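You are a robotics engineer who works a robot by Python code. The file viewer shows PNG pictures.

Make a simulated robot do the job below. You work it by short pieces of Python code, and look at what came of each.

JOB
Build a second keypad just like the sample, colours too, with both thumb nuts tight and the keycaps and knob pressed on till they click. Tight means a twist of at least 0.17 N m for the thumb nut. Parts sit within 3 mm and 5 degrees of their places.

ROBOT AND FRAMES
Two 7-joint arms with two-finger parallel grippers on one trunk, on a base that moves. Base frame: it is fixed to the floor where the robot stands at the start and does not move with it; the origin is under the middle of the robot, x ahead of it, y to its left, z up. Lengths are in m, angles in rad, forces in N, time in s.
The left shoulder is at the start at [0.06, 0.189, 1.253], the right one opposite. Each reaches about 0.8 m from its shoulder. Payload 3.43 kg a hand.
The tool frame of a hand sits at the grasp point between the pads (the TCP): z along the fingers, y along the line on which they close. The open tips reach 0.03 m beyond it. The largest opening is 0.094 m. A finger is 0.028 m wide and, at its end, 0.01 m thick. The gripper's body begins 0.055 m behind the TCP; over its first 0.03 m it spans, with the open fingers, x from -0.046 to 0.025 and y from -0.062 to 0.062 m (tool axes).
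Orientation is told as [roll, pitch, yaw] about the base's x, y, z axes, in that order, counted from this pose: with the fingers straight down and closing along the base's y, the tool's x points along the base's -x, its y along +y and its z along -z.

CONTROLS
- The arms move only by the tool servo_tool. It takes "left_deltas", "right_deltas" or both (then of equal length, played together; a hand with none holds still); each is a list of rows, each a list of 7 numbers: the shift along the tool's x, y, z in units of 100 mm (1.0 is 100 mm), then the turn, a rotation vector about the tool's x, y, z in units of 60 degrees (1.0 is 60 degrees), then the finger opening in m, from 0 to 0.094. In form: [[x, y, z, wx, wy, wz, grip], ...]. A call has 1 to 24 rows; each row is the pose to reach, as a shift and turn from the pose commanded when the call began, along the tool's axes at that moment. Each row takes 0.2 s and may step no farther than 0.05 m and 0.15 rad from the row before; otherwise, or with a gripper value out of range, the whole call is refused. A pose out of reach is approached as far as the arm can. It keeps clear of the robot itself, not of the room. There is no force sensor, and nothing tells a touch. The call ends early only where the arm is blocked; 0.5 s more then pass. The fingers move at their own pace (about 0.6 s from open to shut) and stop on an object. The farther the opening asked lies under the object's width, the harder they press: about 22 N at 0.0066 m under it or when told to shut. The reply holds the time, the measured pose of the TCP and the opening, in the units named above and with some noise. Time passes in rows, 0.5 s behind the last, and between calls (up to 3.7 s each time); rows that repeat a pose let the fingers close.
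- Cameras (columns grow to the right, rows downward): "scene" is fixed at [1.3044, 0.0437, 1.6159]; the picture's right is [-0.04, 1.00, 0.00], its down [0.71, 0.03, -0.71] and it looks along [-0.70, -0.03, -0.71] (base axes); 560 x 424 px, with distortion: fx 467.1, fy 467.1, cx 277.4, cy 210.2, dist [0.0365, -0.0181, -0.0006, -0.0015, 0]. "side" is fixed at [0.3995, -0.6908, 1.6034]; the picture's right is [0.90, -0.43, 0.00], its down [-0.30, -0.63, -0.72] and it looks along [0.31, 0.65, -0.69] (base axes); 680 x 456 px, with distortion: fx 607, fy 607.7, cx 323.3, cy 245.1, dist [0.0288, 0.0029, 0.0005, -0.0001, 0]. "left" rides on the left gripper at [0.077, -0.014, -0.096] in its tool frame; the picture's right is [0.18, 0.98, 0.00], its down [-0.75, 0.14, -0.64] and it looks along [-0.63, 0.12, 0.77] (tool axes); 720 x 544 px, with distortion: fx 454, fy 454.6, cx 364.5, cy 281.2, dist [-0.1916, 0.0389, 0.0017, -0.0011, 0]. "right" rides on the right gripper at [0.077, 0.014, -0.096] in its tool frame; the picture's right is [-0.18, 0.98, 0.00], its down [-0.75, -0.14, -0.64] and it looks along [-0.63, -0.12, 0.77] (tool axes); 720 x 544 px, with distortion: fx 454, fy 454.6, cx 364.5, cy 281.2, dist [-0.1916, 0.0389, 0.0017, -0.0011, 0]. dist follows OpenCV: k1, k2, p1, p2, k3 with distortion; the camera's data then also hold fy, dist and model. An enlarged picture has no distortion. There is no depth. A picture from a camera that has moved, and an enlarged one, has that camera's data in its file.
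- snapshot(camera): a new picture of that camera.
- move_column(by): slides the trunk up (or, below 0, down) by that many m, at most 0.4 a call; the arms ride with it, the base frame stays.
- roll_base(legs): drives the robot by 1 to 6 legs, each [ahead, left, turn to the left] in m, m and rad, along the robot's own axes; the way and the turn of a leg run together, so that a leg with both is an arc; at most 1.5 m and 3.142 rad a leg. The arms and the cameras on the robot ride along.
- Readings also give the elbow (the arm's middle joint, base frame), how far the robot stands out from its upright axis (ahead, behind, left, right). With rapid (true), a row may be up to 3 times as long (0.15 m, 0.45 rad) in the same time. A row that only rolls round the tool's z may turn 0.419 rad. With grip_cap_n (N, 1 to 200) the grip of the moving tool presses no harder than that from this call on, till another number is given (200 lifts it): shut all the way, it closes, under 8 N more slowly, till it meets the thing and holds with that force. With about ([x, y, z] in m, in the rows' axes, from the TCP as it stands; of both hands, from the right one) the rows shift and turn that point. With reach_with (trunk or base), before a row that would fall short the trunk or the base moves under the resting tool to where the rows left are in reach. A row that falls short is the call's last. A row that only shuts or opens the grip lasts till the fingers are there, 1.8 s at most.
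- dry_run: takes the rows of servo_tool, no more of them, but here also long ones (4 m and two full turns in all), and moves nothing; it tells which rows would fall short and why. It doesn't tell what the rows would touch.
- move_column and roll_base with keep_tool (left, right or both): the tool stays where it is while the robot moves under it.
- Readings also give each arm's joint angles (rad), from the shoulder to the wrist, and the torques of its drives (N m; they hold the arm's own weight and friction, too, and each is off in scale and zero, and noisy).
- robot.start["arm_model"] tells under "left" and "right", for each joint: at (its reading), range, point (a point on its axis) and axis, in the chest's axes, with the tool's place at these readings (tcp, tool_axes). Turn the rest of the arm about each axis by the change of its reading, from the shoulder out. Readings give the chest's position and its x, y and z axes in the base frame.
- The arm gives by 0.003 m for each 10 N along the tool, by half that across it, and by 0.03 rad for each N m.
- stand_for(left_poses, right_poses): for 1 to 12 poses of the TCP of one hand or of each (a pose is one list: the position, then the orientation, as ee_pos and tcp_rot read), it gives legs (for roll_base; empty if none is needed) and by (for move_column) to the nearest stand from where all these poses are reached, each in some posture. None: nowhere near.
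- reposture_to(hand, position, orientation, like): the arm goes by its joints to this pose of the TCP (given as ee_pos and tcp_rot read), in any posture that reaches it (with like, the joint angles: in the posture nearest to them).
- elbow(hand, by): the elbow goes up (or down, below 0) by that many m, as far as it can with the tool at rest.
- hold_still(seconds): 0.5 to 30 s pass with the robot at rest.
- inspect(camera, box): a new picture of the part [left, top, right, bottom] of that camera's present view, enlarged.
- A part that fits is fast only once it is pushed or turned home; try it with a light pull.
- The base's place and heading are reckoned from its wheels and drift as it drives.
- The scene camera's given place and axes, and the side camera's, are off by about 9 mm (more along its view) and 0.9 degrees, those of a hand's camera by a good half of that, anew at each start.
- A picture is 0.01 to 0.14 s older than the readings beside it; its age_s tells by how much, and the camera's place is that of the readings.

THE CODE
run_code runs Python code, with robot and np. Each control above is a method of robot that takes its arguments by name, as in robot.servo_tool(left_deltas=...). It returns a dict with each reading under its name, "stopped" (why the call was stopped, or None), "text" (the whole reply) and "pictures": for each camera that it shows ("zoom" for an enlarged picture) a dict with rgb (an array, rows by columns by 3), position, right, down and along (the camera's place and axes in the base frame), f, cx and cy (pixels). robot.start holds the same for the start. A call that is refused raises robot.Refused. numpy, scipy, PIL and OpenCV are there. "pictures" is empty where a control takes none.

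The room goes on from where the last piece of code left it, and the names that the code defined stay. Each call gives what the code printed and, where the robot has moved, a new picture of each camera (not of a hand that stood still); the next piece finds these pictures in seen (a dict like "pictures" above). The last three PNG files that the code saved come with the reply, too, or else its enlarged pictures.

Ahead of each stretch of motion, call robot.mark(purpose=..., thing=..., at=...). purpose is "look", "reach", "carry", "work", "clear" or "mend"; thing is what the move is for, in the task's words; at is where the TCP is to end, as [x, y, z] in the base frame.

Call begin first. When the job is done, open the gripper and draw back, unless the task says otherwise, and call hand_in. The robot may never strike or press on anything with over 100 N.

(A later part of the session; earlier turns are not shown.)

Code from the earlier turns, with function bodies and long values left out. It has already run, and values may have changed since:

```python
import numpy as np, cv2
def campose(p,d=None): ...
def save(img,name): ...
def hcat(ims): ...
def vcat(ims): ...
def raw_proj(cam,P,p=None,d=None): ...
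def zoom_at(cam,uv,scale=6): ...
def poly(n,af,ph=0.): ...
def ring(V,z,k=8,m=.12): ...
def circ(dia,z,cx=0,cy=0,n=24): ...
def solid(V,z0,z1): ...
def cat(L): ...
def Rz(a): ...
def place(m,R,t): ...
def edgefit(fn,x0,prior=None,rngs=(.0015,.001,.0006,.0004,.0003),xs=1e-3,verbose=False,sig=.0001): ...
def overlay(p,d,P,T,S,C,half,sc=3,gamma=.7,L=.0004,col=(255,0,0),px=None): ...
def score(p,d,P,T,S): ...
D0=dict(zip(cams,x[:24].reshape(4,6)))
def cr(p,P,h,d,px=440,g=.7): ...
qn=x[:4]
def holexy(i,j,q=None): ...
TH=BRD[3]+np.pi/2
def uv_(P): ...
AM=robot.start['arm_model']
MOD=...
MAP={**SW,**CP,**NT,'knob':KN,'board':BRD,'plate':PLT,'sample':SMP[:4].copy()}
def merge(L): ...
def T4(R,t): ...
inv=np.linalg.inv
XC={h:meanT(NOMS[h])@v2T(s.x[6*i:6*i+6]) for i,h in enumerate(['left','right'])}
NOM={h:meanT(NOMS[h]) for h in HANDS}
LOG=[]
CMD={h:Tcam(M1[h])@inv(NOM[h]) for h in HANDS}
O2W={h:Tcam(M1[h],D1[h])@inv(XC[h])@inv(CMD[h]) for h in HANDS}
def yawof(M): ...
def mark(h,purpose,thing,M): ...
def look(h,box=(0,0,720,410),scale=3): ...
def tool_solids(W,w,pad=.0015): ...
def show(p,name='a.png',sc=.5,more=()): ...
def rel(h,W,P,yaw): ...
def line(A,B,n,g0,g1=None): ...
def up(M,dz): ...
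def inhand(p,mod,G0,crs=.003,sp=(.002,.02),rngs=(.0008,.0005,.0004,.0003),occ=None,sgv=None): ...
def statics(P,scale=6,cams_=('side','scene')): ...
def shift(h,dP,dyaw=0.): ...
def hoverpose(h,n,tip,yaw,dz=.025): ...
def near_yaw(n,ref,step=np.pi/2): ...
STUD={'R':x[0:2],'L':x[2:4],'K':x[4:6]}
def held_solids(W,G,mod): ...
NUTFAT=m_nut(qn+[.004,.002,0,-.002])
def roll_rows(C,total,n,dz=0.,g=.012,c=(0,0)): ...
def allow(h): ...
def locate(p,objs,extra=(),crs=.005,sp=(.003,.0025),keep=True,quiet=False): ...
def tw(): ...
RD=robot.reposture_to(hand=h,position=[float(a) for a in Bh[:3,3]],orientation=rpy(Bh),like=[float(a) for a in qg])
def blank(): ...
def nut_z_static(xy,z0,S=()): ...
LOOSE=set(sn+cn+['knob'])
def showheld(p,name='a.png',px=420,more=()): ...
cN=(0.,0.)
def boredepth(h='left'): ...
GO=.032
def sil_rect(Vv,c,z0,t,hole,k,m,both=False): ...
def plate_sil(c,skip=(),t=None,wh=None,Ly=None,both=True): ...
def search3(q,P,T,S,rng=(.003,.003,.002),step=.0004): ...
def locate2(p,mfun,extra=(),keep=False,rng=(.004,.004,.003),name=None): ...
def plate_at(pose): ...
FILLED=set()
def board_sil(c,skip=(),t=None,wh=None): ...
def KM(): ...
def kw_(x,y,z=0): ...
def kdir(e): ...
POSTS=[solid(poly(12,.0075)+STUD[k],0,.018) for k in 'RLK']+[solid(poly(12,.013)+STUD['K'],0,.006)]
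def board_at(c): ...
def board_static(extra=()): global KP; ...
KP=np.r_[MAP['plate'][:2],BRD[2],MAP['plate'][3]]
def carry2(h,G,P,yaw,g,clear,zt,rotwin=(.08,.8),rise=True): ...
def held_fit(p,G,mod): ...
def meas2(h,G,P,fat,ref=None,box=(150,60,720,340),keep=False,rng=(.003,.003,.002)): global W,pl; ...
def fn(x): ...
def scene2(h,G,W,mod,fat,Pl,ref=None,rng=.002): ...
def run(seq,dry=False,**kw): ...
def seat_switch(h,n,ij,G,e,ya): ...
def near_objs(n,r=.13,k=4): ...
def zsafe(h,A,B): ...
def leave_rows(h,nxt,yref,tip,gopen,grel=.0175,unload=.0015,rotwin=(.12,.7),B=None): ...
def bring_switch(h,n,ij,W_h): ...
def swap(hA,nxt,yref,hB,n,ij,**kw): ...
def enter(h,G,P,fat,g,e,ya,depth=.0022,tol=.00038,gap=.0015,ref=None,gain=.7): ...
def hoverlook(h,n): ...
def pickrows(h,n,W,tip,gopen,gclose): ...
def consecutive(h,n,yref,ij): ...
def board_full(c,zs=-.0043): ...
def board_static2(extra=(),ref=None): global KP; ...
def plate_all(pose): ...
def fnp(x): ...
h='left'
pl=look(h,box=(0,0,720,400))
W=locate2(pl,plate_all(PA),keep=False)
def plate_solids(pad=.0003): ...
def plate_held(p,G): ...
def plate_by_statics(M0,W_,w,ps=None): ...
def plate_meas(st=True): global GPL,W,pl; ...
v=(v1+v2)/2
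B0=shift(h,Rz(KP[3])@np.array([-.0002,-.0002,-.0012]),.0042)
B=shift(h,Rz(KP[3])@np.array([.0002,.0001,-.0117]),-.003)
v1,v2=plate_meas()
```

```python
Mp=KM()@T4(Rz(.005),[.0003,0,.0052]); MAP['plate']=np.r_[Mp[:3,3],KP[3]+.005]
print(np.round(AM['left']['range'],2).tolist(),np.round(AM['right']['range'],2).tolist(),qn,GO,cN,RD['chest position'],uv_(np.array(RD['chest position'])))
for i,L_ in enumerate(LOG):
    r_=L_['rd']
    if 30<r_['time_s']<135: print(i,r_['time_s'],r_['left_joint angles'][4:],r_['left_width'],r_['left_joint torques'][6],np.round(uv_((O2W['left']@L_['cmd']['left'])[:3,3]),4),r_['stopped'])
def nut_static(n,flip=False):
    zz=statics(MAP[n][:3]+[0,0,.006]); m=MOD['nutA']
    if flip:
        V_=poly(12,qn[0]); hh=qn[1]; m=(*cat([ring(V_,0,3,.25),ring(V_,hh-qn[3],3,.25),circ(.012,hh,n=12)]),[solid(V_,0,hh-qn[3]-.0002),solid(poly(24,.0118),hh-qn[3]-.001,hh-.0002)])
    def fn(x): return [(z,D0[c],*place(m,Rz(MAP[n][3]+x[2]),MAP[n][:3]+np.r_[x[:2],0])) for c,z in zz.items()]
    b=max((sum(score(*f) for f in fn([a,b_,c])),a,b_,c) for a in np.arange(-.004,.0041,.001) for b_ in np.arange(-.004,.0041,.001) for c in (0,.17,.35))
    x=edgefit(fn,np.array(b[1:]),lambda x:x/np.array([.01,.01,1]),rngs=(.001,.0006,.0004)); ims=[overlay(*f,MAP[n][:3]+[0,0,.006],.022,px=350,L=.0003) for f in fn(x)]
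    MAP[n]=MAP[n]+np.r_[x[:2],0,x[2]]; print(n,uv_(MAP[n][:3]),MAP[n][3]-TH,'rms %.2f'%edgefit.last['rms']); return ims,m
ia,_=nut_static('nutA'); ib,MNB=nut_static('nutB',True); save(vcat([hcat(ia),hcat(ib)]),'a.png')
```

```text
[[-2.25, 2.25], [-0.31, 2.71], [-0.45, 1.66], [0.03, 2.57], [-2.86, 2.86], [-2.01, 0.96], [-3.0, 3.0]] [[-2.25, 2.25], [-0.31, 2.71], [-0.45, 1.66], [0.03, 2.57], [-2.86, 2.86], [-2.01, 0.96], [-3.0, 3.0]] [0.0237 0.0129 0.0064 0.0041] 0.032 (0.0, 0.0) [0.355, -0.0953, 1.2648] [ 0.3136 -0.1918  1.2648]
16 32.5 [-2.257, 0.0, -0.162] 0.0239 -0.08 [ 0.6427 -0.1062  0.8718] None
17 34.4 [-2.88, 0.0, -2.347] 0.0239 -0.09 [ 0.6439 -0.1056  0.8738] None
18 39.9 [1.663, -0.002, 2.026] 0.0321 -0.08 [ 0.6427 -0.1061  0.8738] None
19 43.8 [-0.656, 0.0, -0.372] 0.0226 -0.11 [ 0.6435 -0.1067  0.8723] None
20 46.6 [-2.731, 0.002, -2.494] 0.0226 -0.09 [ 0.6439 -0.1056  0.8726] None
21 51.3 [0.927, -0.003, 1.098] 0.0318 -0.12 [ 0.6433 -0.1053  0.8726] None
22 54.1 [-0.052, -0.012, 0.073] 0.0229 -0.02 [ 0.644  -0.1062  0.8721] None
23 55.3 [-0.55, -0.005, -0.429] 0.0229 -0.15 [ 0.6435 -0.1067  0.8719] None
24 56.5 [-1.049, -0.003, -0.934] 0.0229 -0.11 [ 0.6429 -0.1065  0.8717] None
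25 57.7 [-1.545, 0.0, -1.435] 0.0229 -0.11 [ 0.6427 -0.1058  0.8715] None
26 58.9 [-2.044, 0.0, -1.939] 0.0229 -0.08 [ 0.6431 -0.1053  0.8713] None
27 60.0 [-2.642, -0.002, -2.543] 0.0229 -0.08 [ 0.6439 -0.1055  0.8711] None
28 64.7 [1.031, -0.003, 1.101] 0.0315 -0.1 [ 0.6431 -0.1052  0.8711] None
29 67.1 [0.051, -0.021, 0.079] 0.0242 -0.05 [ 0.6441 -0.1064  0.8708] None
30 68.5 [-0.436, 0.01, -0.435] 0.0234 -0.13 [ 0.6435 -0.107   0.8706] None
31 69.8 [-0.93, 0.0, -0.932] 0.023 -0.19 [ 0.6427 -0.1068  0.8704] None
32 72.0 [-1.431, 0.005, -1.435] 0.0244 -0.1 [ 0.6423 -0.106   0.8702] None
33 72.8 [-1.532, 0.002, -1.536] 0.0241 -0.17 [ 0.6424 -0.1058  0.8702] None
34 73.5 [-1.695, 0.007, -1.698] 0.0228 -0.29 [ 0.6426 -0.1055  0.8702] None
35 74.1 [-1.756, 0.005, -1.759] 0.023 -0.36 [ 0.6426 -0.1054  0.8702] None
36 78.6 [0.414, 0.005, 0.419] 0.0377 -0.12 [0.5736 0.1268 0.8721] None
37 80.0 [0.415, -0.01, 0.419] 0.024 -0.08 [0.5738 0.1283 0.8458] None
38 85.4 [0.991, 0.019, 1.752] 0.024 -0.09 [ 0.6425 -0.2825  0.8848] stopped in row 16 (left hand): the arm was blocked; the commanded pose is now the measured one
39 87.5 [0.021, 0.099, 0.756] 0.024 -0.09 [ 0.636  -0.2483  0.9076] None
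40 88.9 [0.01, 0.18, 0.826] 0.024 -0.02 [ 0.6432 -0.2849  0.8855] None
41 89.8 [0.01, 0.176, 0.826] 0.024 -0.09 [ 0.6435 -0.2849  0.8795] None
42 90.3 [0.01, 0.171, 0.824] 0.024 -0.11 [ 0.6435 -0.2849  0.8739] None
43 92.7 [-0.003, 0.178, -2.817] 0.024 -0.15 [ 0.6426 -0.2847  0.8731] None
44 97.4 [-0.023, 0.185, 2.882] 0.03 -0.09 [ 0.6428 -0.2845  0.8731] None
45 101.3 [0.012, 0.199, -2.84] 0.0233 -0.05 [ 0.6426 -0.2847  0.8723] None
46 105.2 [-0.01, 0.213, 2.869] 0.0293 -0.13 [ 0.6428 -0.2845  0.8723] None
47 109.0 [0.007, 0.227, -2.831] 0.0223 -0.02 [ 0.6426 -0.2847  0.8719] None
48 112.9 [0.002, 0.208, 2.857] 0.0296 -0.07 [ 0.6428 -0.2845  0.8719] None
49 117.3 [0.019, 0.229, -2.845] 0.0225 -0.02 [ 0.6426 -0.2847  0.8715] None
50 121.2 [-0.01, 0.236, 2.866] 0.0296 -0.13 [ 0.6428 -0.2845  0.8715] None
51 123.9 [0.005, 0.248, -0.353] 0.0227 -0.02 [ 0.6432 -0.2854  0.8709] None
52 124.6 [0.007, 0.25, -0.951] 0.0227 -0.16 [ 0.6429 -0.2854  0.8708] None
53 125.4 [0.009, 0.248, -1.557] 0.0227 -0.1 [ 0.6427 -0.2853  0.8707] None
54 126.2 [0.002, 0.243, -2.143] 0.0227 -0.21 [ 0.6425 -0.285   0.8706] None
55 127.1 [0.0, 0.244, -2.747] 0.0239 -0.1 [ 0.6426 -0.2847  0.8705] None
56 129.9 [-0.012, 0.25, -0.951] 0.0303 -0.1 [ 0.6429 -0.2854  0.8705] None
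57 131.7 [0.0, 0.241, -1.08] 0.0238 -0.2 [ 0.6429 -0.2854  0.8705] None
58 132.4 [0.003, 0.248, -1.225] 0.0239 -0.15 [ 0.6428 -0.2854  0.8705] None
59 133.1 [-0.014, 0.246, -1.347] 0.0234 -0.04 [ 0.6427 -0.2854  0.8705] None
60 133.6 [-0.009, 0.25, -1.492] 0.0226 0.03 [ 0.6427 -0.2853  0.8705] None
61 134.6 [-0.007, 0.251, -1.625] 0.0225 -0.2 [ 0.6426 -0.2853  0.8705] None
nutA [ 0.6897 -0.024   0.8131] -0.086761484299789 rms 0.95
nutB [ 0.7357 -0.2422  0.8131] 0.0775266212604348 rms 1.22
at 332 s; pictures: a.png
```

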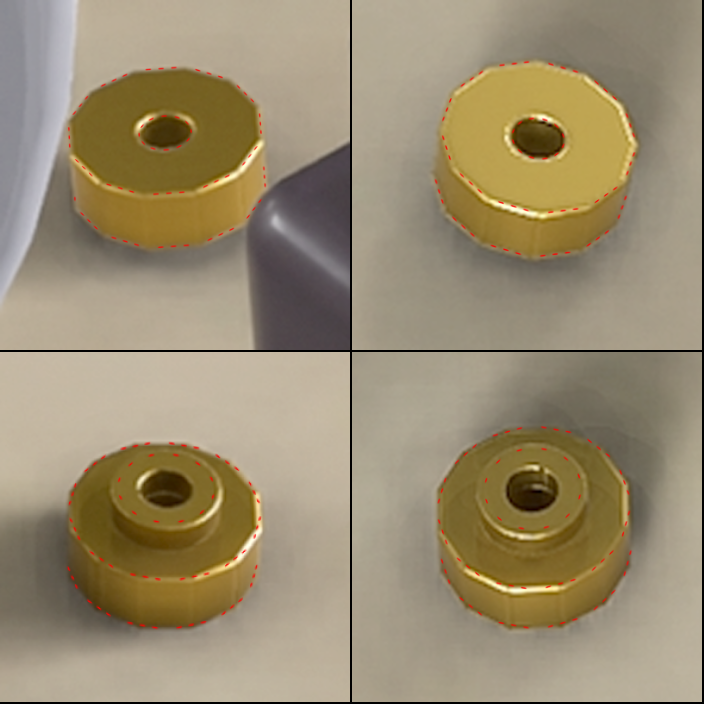

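```python
LOOSE.add('nutA'); n='nutA'; h='left'; TIPN=.005
yN=near_yaw(n,TH+np.pi/2,np.pi/6); print(yN-TH)
B=hoverpose(h,n,TIPN,yN)
s=leave_rows(h,None,0,0,.034,grel=.081,unload=.0008,B=B)
k0=next(i for i,(M,g) in enumerate(s) if (O2W[h]@M)[2,3]>.885); s=[(M,.034 if i>k0 else .081) for i,(M,g) in enumerate(s)]
mark(h,'reach','the left thumb nut',up(B,-.025)); run({h:s})
p,Wn=hoverlook(h,n); show(p,'a.png'); print(uv_(MAP[n][:3]),MAP[n][3]-TH,uv_(Wn[:3,3]))
M,im=plate_by_statics(T4(Rz(MAP['plate'][3]),MAP['plate'][:3]),Wn,.034); save(im,'b.png')
```

```text
1.4840348424951075
 > left t=334.9 n=10 w=0.0342 dz=1.0 j5,6,7 [0.091, 0.044, 1.471] tau2 -12.6
left fit rms 0.99 n=65 tool [0.6688 0.1726 0.8728] yaw-TH 1.4868 tilt [-2.7 -3.3] vs pred [-0.66  1.24  1.42] [ 0.4  0.1 -0. ]
held: rms 0.93 n=65 pos [ 0.35  0.75 59.71] rot vs guess [ 0.  -0.  -8.4]
   lone part: z by picture 0.8728, by readings 0.8724
[ 0.6896 -0.024   0.8131] -0.07833686230700085 [ 0.6903 -0.0234  0.8727]
   statics: plate in board frame [ 0.27 -0.06  5.3  -2.07  1.07  4.06] rms 1.15 [178, 215]
at 335 s; pictures: scene, left, side, a.png, b.png
```

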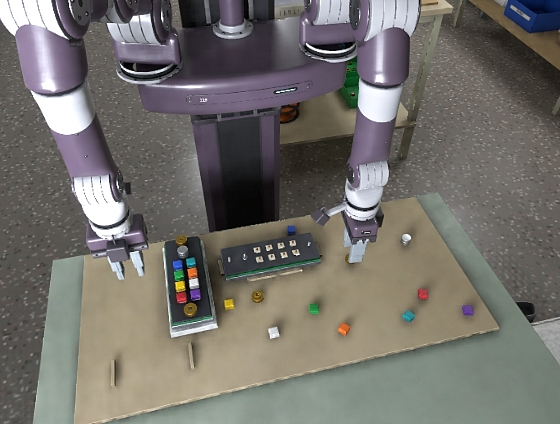

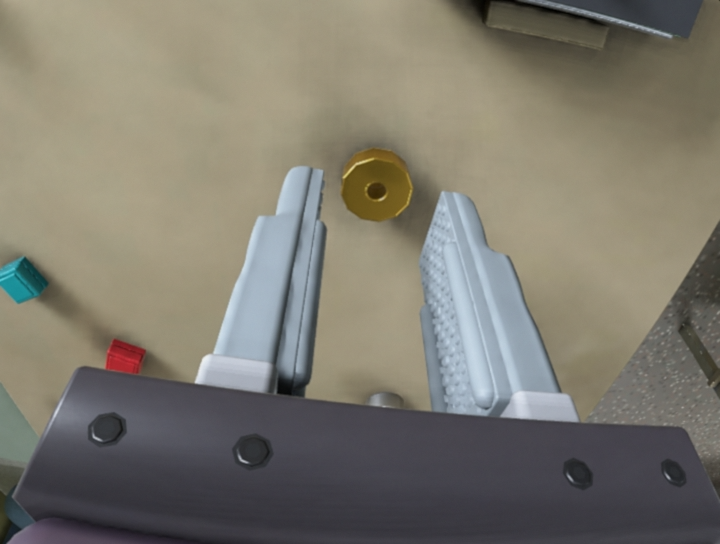

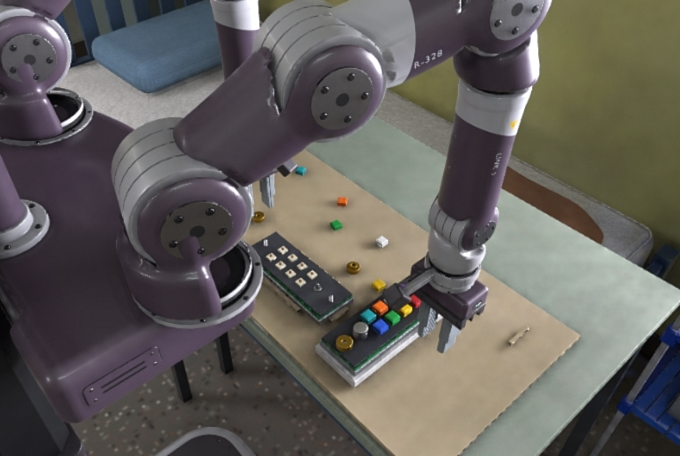

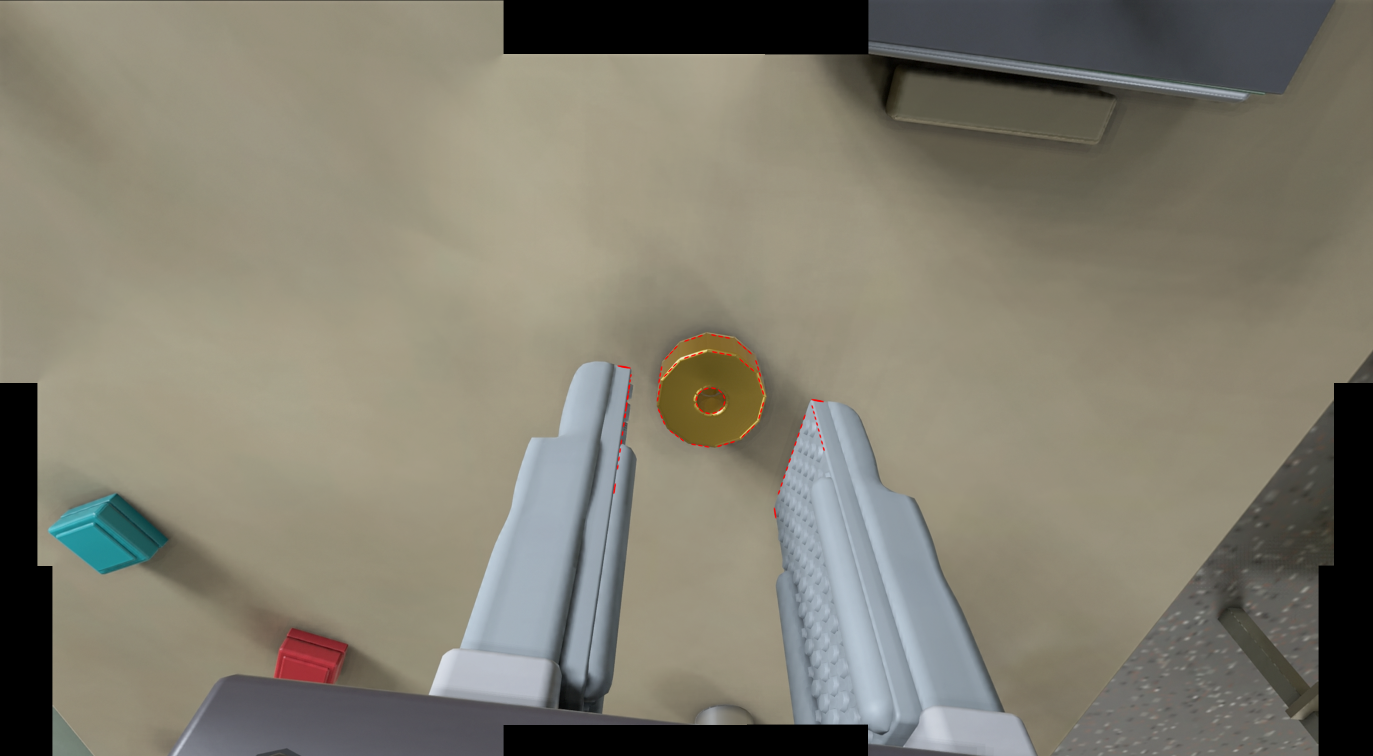

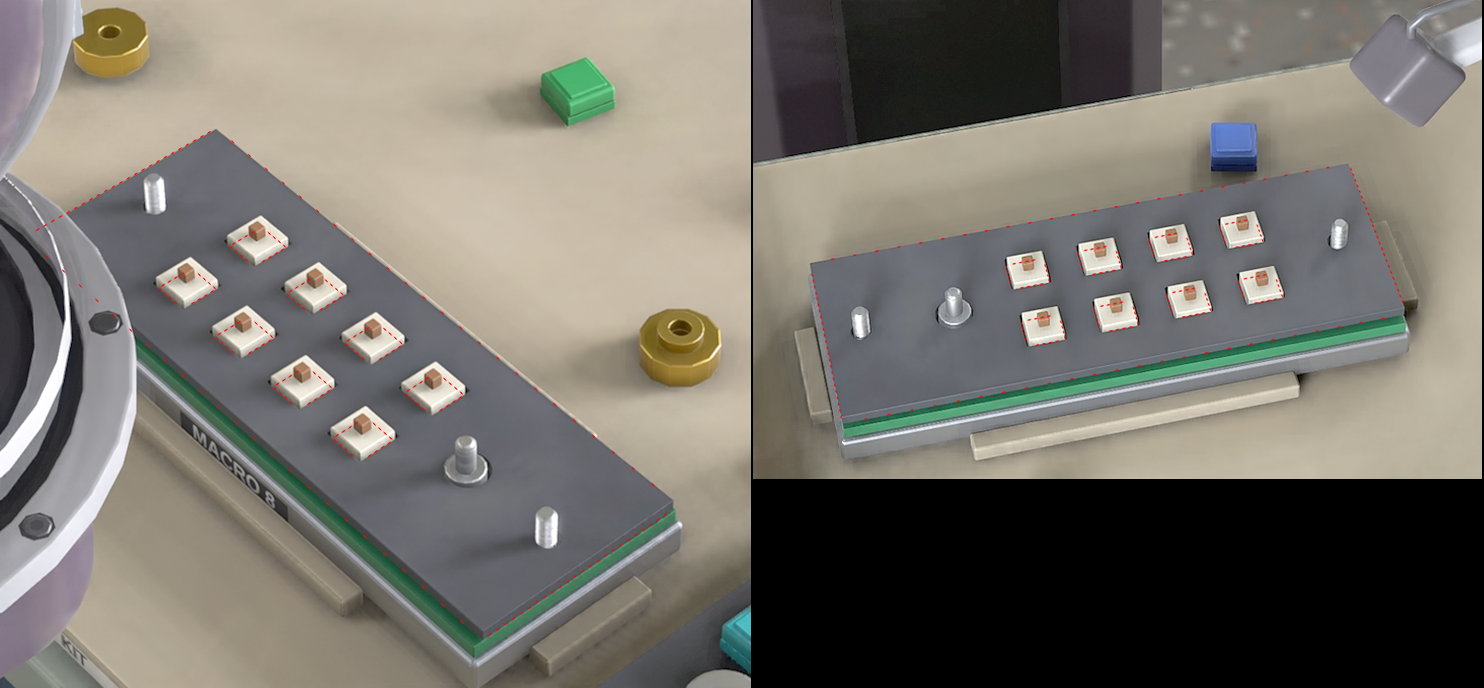

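```python
B=rel(h,Wn,MAP[n][:3]+[0,0,.03+TIPN],near_yaw(n,yawof(Wn),np.pi/6))
run({h:line(CMD[h],B,3,.034)+[(B,.034),(B,.012)]})
pg=look(h,box=(0,0,720,400)); Wg=locate(pg,[n]+near_objs(n,.2,5),crs=.003,keep=False)
G0=inv(Wg)@T4(Rz(MAP[n][3]),MAP[n][:3]); G0[:3,:3]=Rz(np.arctan2(G0[1,0],G0[0,0]))@np.diag([1,-1,-1.])
G=inhand(pg,MOD[n],G0,sgv=[.002,.002,.0005,.0002,.0002,.05],crs=.002); im1=showheld(pg,None)
# the fixed cameras fix the nut's place along the hand camera's line of sight
zz=statics(MAP[n][:3]+[0,0,.006]); save(hcat([im1]+[cr(z,MAP[n][:3]+[0,0,.008],.03,D0[c],420) for c,z in zz.items()]),'a.png')
print(np.round(uv_((O2W[h]@CMD[h])[:3,3]),4),np.round(uv_(Wg[:3,3]),4))
```

```text
> left t=336.4 n=5 w=0.0242 dz=0.6 j5,6,7 [0.122, 0.026, 1.438] tau2 -12.6
left fit rms 0.97 n=46 tool [0.6678 0.1732 0.8477] yaw-TH 1.4869 tilt [-1.2 -3.7] vs pred [-2.03 -0.03  0.18] [0.2 0.2 0.1]
held: rms 1.05 n=62 pos [ 1.44 -0.14 34.32] rot vs guess [-0.  0. -6.]
[ 0.689  -0.0245  0.8485] [ 0.6896 -0.0226  0.8477]
at 336 s; pictures: scene, left, side, a.png
```

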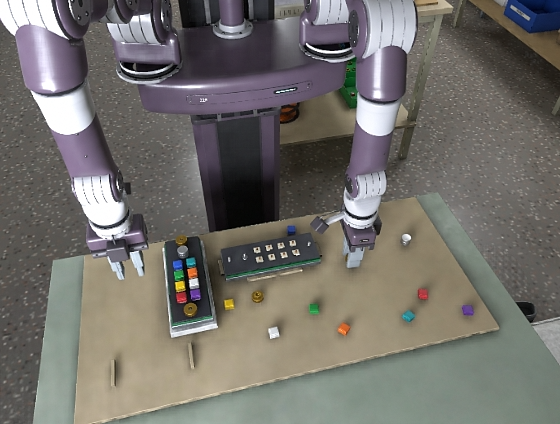

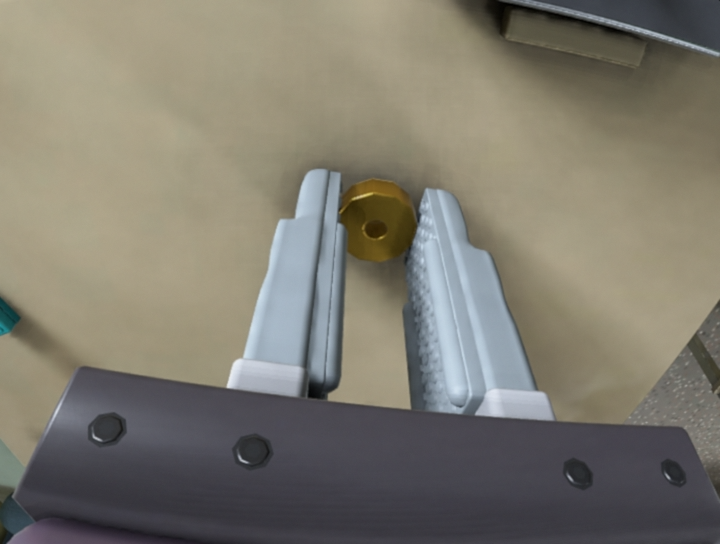

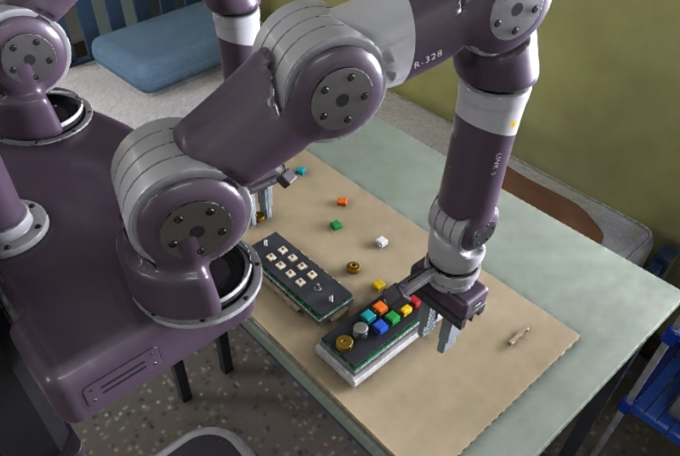

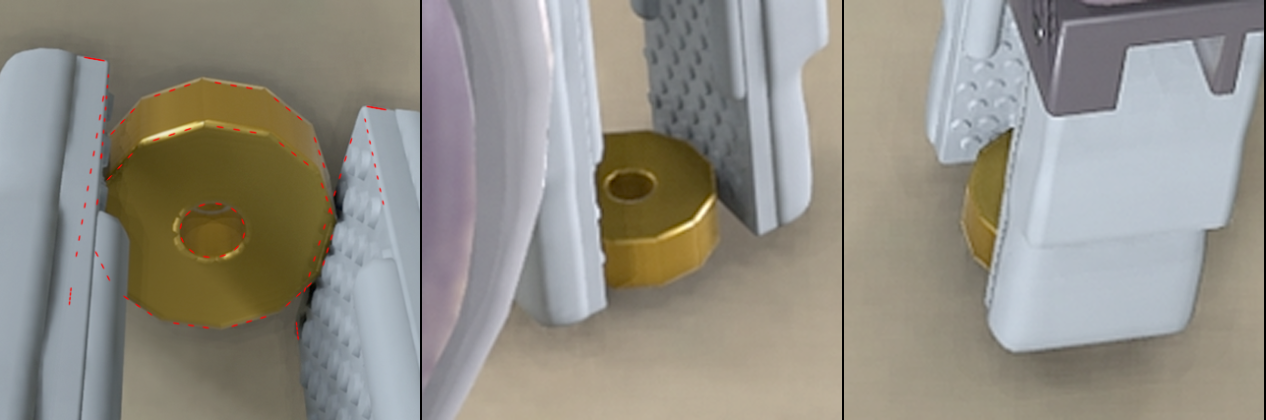

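```python
ZP=.0052; POFF=np.array([.0003,0,.004]); SOFF={ij:np.zeros(2) for ij in FILLED}; MOUNT={}   # plate top over board; plate's x,y,yaw; parts on the keypad: name -> (model, yaw, place)
def pad_local(c,plate=True,sw=True):
    L=[]; Rp=Rz(POFF[2]); tp=np.r_[POFF[:2],ZP]
    if plate: L.append(place(plate_sil(Rp.T@(c-tp),FILLED,both=True),Rp,tp))
    capped={v[3] for v in MOUNT.values()}
    for ij in FILLED:
        if ij in capped: continue
        m=place(MOD['s1'],np.eye(3),holexy(*ij)+np.r_[SOFF[ij],-.0043]); k=m[0][:,2]>ZP+(.0008 if sw else 1); L.append((m[0][k],m[1][k],m[2][2:]))
    for mod,a,t,_ in MOUNT.values(): L.append(place(mod,Rz(a),t))
    P_,T_,S_=merge(L); return P_,T_,list(S_)+list(POSTS)
def pad_at(c):
    M=KM(); return place(pad_local((inv(M)@np.r_[c,1])[:3]),M[:3,:3],M[:3,3])
def static_slide(h,G,W,mod,fat,Pl,cams_=('side','scene'),rng=.002):
    """depth of the held part along the hand camera's ray, from the fixed cameras"""
    S=tool_solids(W,RD[h+'_width']+.001,.0005); M=W@G; held=held_solids(W,G,fat); cam=(W@XC[h])[:3,3]; r=(M@[0,0,.008,1])[:3]-cam; r/=np.linalg.norm(r); Z=[]
    for c in cams_:
        z=zoom_at(c,raw_proj(c,kw_(*Pl),d=D0[c])[0]); kp=pad_at(campose(z,D0[c])[1])
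        xp=edgefit(lambda x:[(z,D0[c],kp[0]+np.r_[x,0],kp[1],list(kp[2])+S+held)],np.zeros(2),lambda x:x/.001,rngs=(.001,.0006,.0004)); Z.append((z,D0[c],np.r_[xp,0],kp))
    def fn(t): return [(z,d,*place(mod,M[:3,:3],M[:3,3]+o+r*t)[:2],place(mod,M[:3,:3],M[:3,3]+o+r*t)[2]+S) for z,d,o,kp in Z]
    ts=np.arange(-rng,rng+1e-9,.0002); t0=ts[np.argmax([sum(score(*f) for f in fn(t)) for t in ts])]
    t=edgefit(lambda x:fn(x[0]),[t0],rngs=(.0005,.0004))[0]; G2=G.copy(); G2[:3,3]+=W[:3,:3].T@r*t
    print('   statics: ref off',[np.round(kdir(z[2])[:2]*1e3,2) for z in Z],'slide %.2f'%(t*1e3),edgefit.last['n'],'rms %.2f'%edgefit.last['rms'],'grip',np.round(G2[:3,3]*1e3,2))
    return G2,hcat([overlay(f[0],f[1],np.vstack([f[2],z[3][0]+z[2]]),np.vstack([f[3],z[3][1]]),f[4],M[:3,3]+[0,0,.003],.024,px=360,L=.0003) for f,z in zip(fn(t),Z)])
LOOSE.discard(n); PN=kw_(*STUD['L'],.0164)
seq,B=carry2(h,G,PN,yawof(Wg),.012,.004,.897); mark(h,'carry','the thumb nut onto the left stud',up(B,-.011)); run({h:seq})
e,ya=meas2(h,G,PN,NUTFAT,ref=pad_at,box=(60,0,720,360),keep=True); show(pl,'a.png')
G=inhand(pl,MOD[n],G,sgv=[.002,.002,.00002,.0002,.0002,.05],crs=.001)
G2,im=static_slide(h,G,W,MOD[n],NUTFAT,np.r_[STUD['L'],.02]); save(im,'b.png'); print(kdir((W@G)[:3,3]-PN)*1e3,kdir((W@G2)[:3,3]-PN)*1e3)
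```

```text
> left t=338.0 n=6 w=0.0242 dz=1.8 j5,6,7 [0.248, 0.007, 1.609] tau2 -11.9
left rms 0.94 n=207 yaw 1.4839 tilt [-0.5 -1.3] vs pred [-1.2  1.9 -0.4]
   part vs target [-3.06 -0.2   1.64] yaw -72.0 mrad
held: rms 0.96 n=63 pos [ 1.52 -0.09 34.32] rot vs guess [  0.    0.  -14.9]
   statics: ref off [array([-0.  ,  0.06]), array([ 0.29, -0.04])] slide -0.91 [44, 10] rms 1.19 grip [ 2.   -0.21 33.55]
[-2.9825 -0.2535  1.6491] [-2.4989 -0.1801  2.4151]
at 338 s; pictures: scene, left, side, a.png, b.png
```

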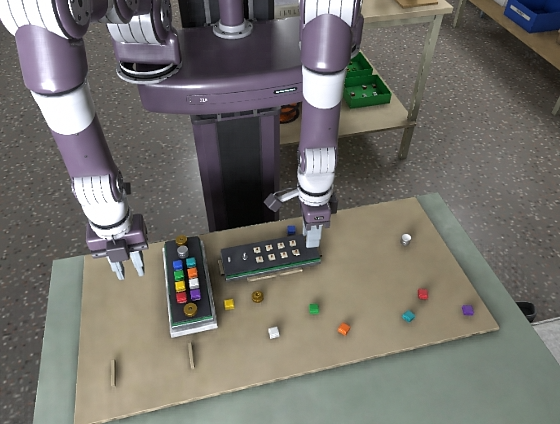

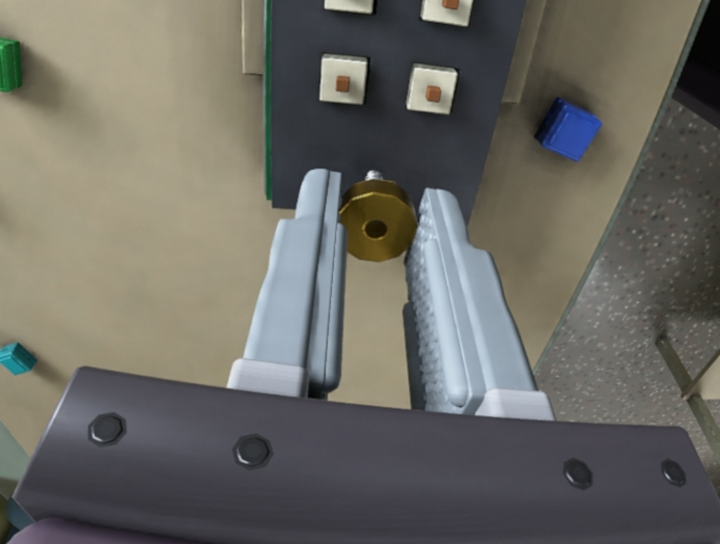

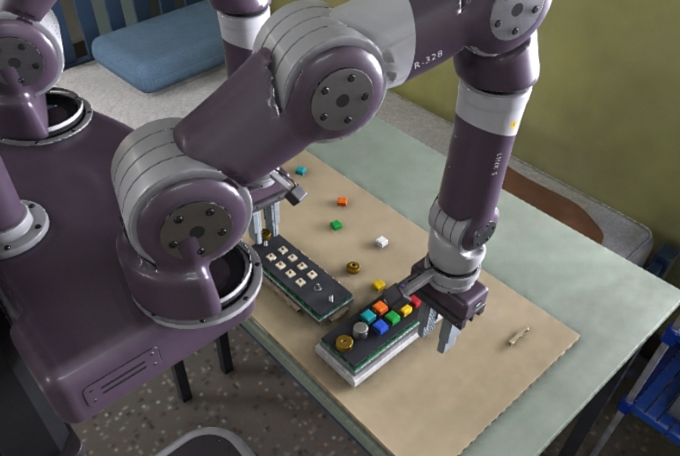

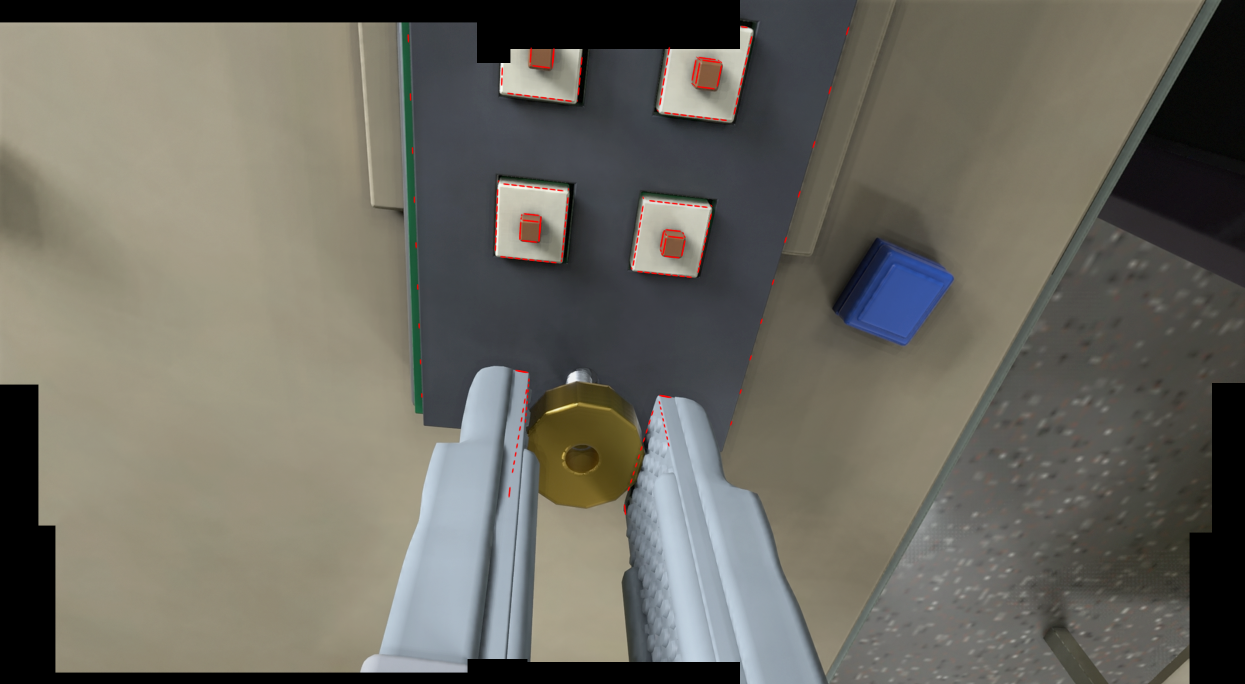

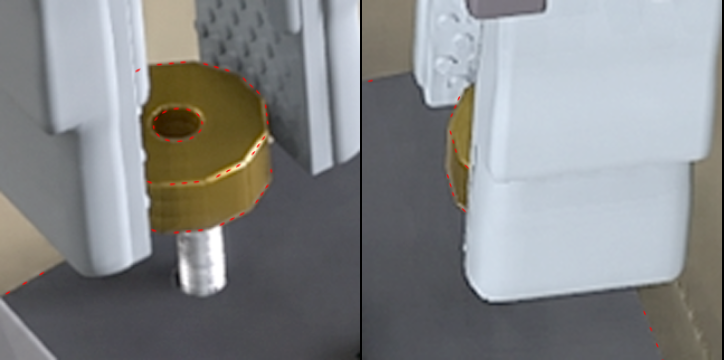

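```python
G[:3,3]=.35*G[:3,3]+.65*G2[:3,3]; e=(W@G)[:3,3]-PN
B=shift(h,[-e[0],-e[1],.0014-e[2]]); run({h:line(CMD[h],B,2,.012)}); e,ya=meas2(h,G,PN,NUTFAT,ref=pad_at,box=(60,0,720,360))
G2,im=static_slide(h,G,W,MOD[n],NUTFAT,np.r_[STUD['L'],.02]); print(kdir((W@G2)[:3,3]-PN)*1e3)
if np.abs(e[:2]).max()<.0007:
    B=shift(h,[-e[0]*.8,-e[1]*.8,-.003-e[2]]); run({h:line(CMD[h],B,3,.012)}); e,ya=meas2(h,G,PN,NUTFAT,ref=pad_at,box=(60,0,720,360))
    G3=inhand(pl,MOD[n],G,sgv=[.002,.002,.0005,.0002,.0002,.05],crs=.001); im=hcat([im,showheld(pl,None,360)])
save(im,'b.png')
```

```text
> left t=338.8 n=2 w=0.0242 dz=1.5 j5,6,7 [0.251, 0.007, 1.613] tau2 -12.0
left rms 0.91 n=232 yaw 1.4828 tilt [-0.7 -4.5] vs pred [-2.6  1.9 -0. ]
   part vs target [0.12 0.84 2.01] yaw -58.3 mrad
   statics: ref off [array([-0.  ,  0.06]), array([ 0.29, -0.02])] slide -0.33 [44, 11] rms 1.14 grip [ 2.01 -0.21 33.54]
[0.2953 0.8631 2.2839]
at 339 s; pictures: scene, side, b.png
```

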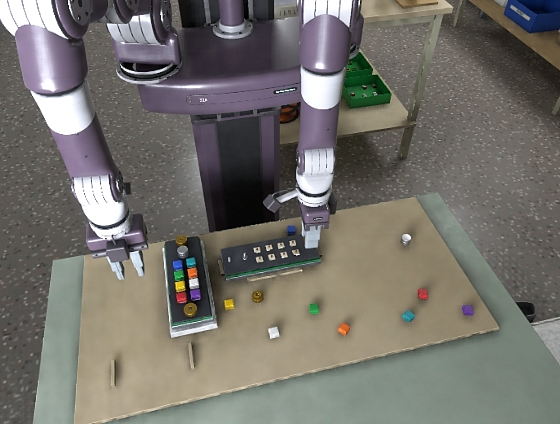

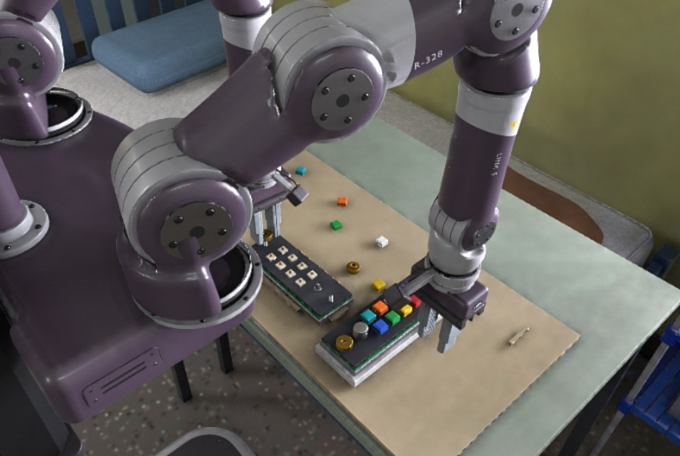

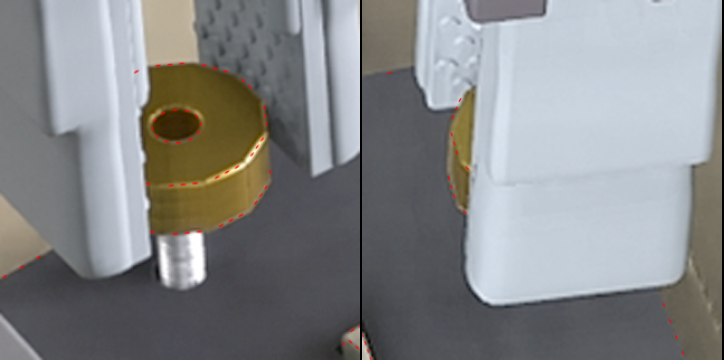

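```python
B0=shift(h,[-e[0]*.85,-e[1]*.85,-.0008]); B=shift(h,[-e[0]*.85,-e[1]*.85,-.003-e[2]]); run({h:[(B0,.012)]+line(B0,B,2,.012)}); e,ya=meas2(h,G,PN,NUTFAT,ref=pad_at,box=(60,0,720,360))
G3=inhand(pl,MOD[n],G,sgv=[.002,.002,.00002,.0002,.0002,.05],crs=.001); save(showheld(pl,None,360),'b.png')
```

```text
> left t=339.8 n=3 w=0.0242 dz=1.0 j5,6,7 [0.255, 0.007, 1.611] tau2 -11.7
left rms 0.93 n=230 yaw 1.4837 tilt [-2.2 -3.9] vs pred [-1.3  1.9 -0.4]
   part vs target [ 0.49  0.63 -2.7 ] yaw -57.4 mrad
held: rms 0.97 n=61 pos [ 1.95 -0.18 33.81] rot vs guess [  0.   -0.  -10.3]
at 340 s; pictures: scene, left, side, b.png
```

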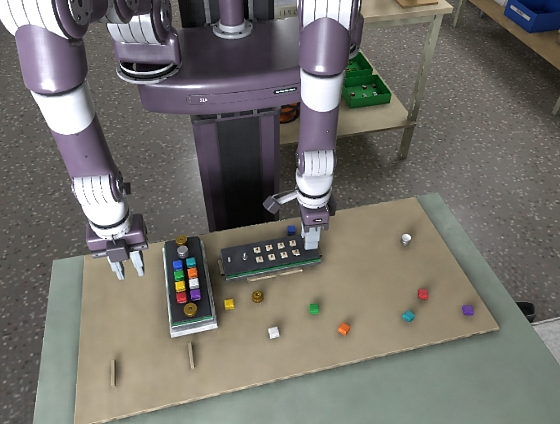

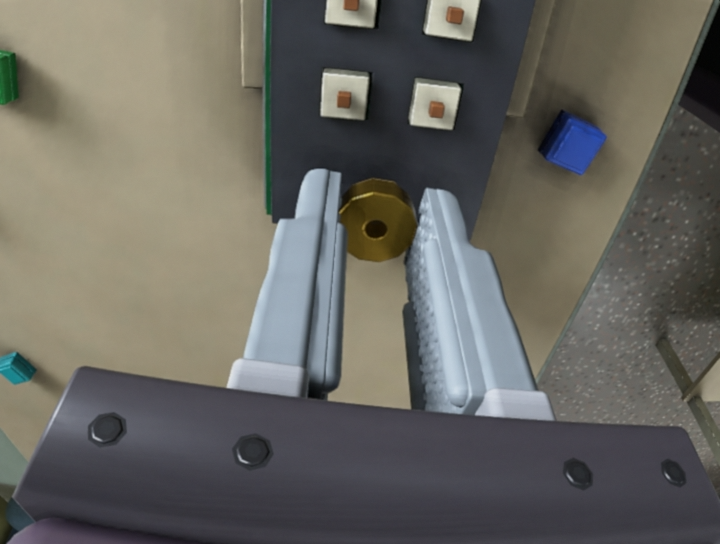

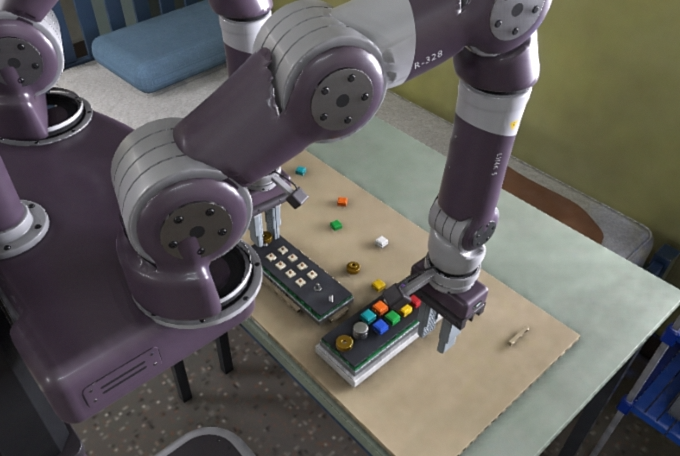

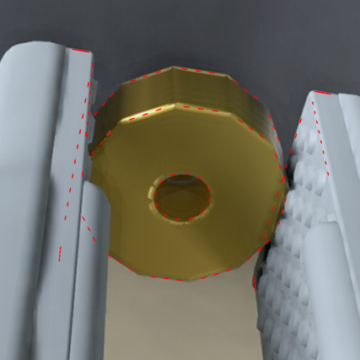

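```python
G=G3.copy()
mark(h,'work','screw the left thumb nut on',up(CMD[h],-.005))
B=shift(h,[-e[0]*.6,-e[1]*.6,-.0068-.0012-e[2]]); run({h:line(CMD[h],B,3,.012)}); e,ya=meas2(h,G,PN,NUTFAT,ref=pad_at,box=(60,0,720,360))
print('foot above plate %.2f'%((e[2]+.0164-ZP)*1e3),allow(h),tw())
save(blank(),'b.png')
```

```text
> left t=340.5 n=3 w=0.0242 dz=-0.9 j5,6,7 [0.257, 0.007, 1.609] tau2 -12.0
left rms 0.96 n=236 yaw 1.4853 tilt [-0.5 -2.8] vs pred [-0.8  1.9 -0. ]
   part vs target [ 0.24  0.16 -6.96] yaw -45.5 mrad
foot above plate 4.24 [6.283, -4.014] -0.05
Traceback (most recent call last):
  File "code122", line 5, in <module>
    save(blank(),'b.png')
    ~~~~^^^^^^^^^^^^^^^^^
  File "code8", line 19, in save
    def save(img,name): Image.fromarray(np.ascontiguousarray(img)).save(name)
                        ~~~~~~~~~~~~~~~^^^^^^^^^^^^^^^^^^^^^^^^^^^
TypeError: Cannot handle this data type: (1, 1), |O
at 341 s; pictures: scene, left, side
```

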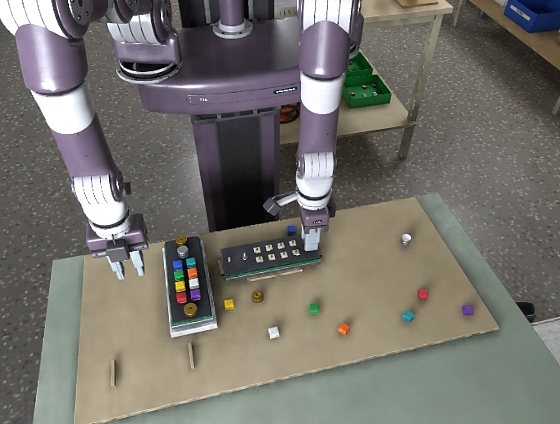

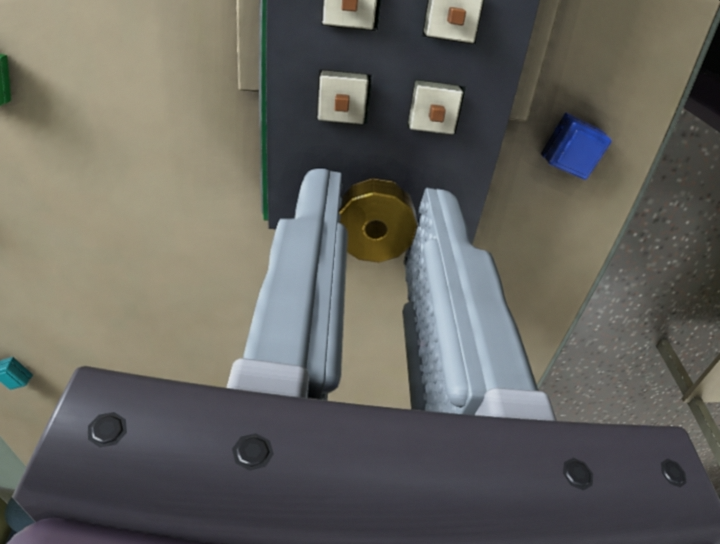

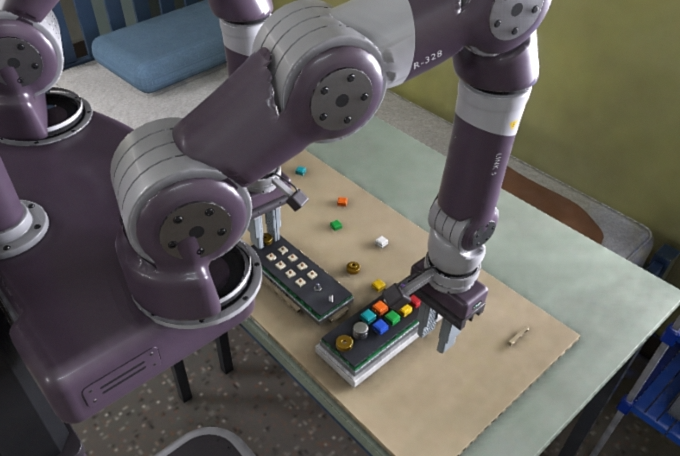

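```python
cN=(G[0,3],G[1,3]); TOT=0
C=CMD[h]; run({h:roll_rows(C,7.2,19,.0013,c=cN)}); TOT+=7.2; print(tw(),allow(h))
def nut_meas(box=(0,0,720,400)):
    global W,pl
    pl=look(h,box=box); W0=O2W[h]@pl['rep']@inv(NOM[h]); W=locate2(pl,pad_at,extra=held_solids(W0,G,NUTFAT))
    G2=inhand(pl,MOD['nutA'],G,sgv=[.002,.002,.00002,.0002,.0002,.15],crs=.0015); e=kdir((W@G2)[:3,3]-kw_(PN_l[0],PN_l[1],ZP)); print('   nut vs stud/plate',np.round(e*1e3,2),'TCP',np.round(kdir(W[:3,3]-kw_(PN_l[0],PN_l[1],ZP))*1e3,2)); return G2,e
PN_l=STUD['L']; ims=nut_z_static(STUD['L']-POFF[:2],.003,tool_solids(O2W[h]@CMD[h],.024)); save(hcat(ims+[boredepth(h)]),'a.png')
```

```text
> left t=345.3 n=19 w=0.0242 dz=0.3 j5,6,7 [-2.311, -0.002, -3.032] tau2 -10.5
-0.06 [0.524, -6.283]
nut foot above plate: {'side': 3.41, 'scene': 2.88}
at 345 s; pictures: scene, left, side, a.png
```

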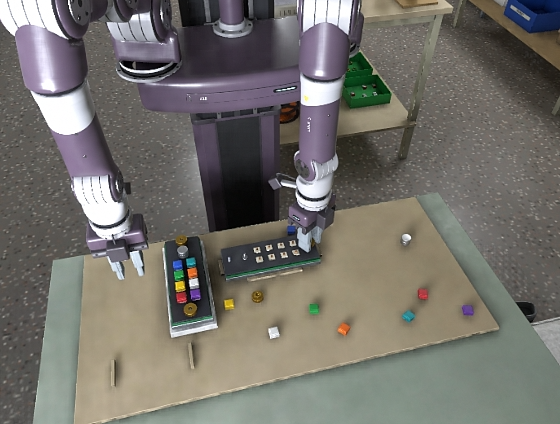

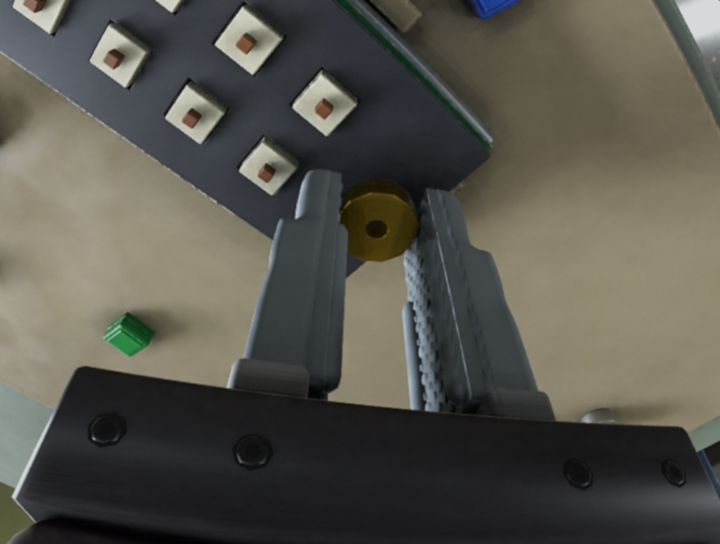

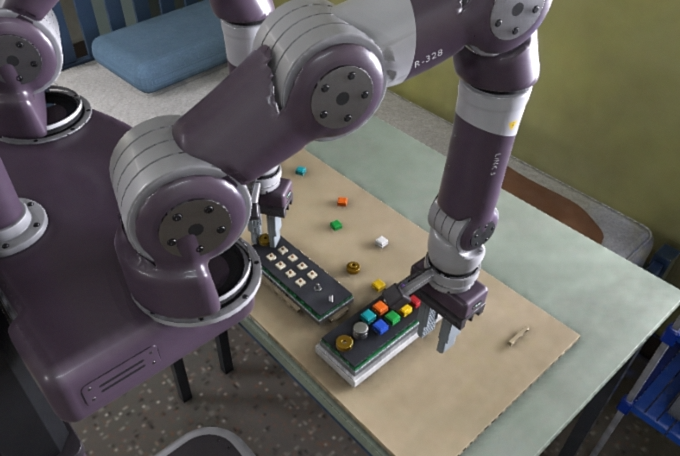

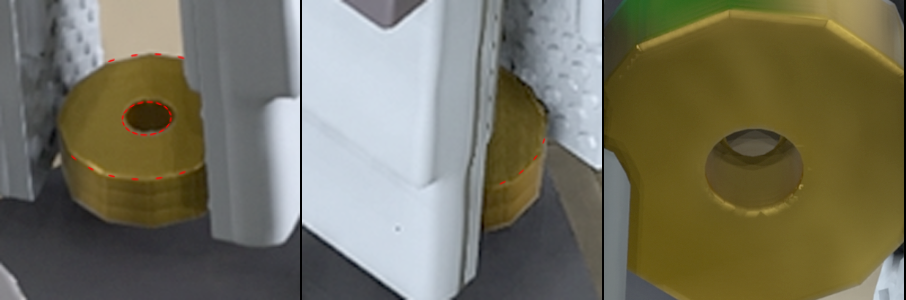

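```python
G2,e=nut_meas()
def regrip_stroke(back,turn,dz,off=np.zeros(3),go=None):
    go=go or GO; C=CMD[h]; C2=C.copy(); C2[:3,3]+=off
    run({h:[(C2,go)]+roll_rows(C2,-back,int(np.ceil(back/.414+.75)),0.,g=go)})
    C=CMD[h]; run({h:[(C,.012)]+roll_rows(C,turn,int(np.ceil(turn/.414+.75)),dz)})
C=CMD[h]; off=C[:3,:3]@np.r_[cN,0]+[0,0,.002]
regrip_stroke(8.90,8.90,.0016,off); TOT+=8.9; cN=(0.,0.); print(tw(),allow(h))
G[:3,3]=[0,0,.035]; G2,e=nut_meas()
ims=nut_z_static(STUD['L']-POFF[:2],.0015,tool_solids(W,.024)); save(hcat(ims+[boredepth(h)]),'a.png')
```

```text
left rms 1.03 n=385 yaw 0.5632 tilt [-2.6 -4.8] vs pred [ 0.4  0.6 -0.7]
held: rms 1.03 n=63 pos [ 2.06  0.07 33.81] rot vs guess [ -0.  -0. -38.]
   nut vs stud/plate [-0.18 -0.06  3.18] TCP [-1.36  1.59 36.99]
 > left t=351.3 n=24 w=0.0317 dz=1.9 j5,6,7 [0.546, 0.002, 3.032] tau2 -11.8
 > left t=357.6 n=24 w=0.0225 dz=0.7 j5,6,7 [-2.302, 0.0, -3.03] tau2 -12.7
-0.05 [0.524, -6.283]
left rms 1.03 n=404 yaw 0.5663 tilt [ 0.9 -1.2] vs pred [-1.   1.9  1. ]
held: rms 1.03 n=53 pos [-0.31 -0.03 35.  ] rot vs guess [-0.   0.  72.6]
   nut vs stud/plate [-0.14 -0.15  1.75] TCP [ 0.02 -0.47 36.75]
nut foot above plate: {'side': 1.38, 'scene': 1.42}
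at 358 s; pictures: scene, side, a.png
```

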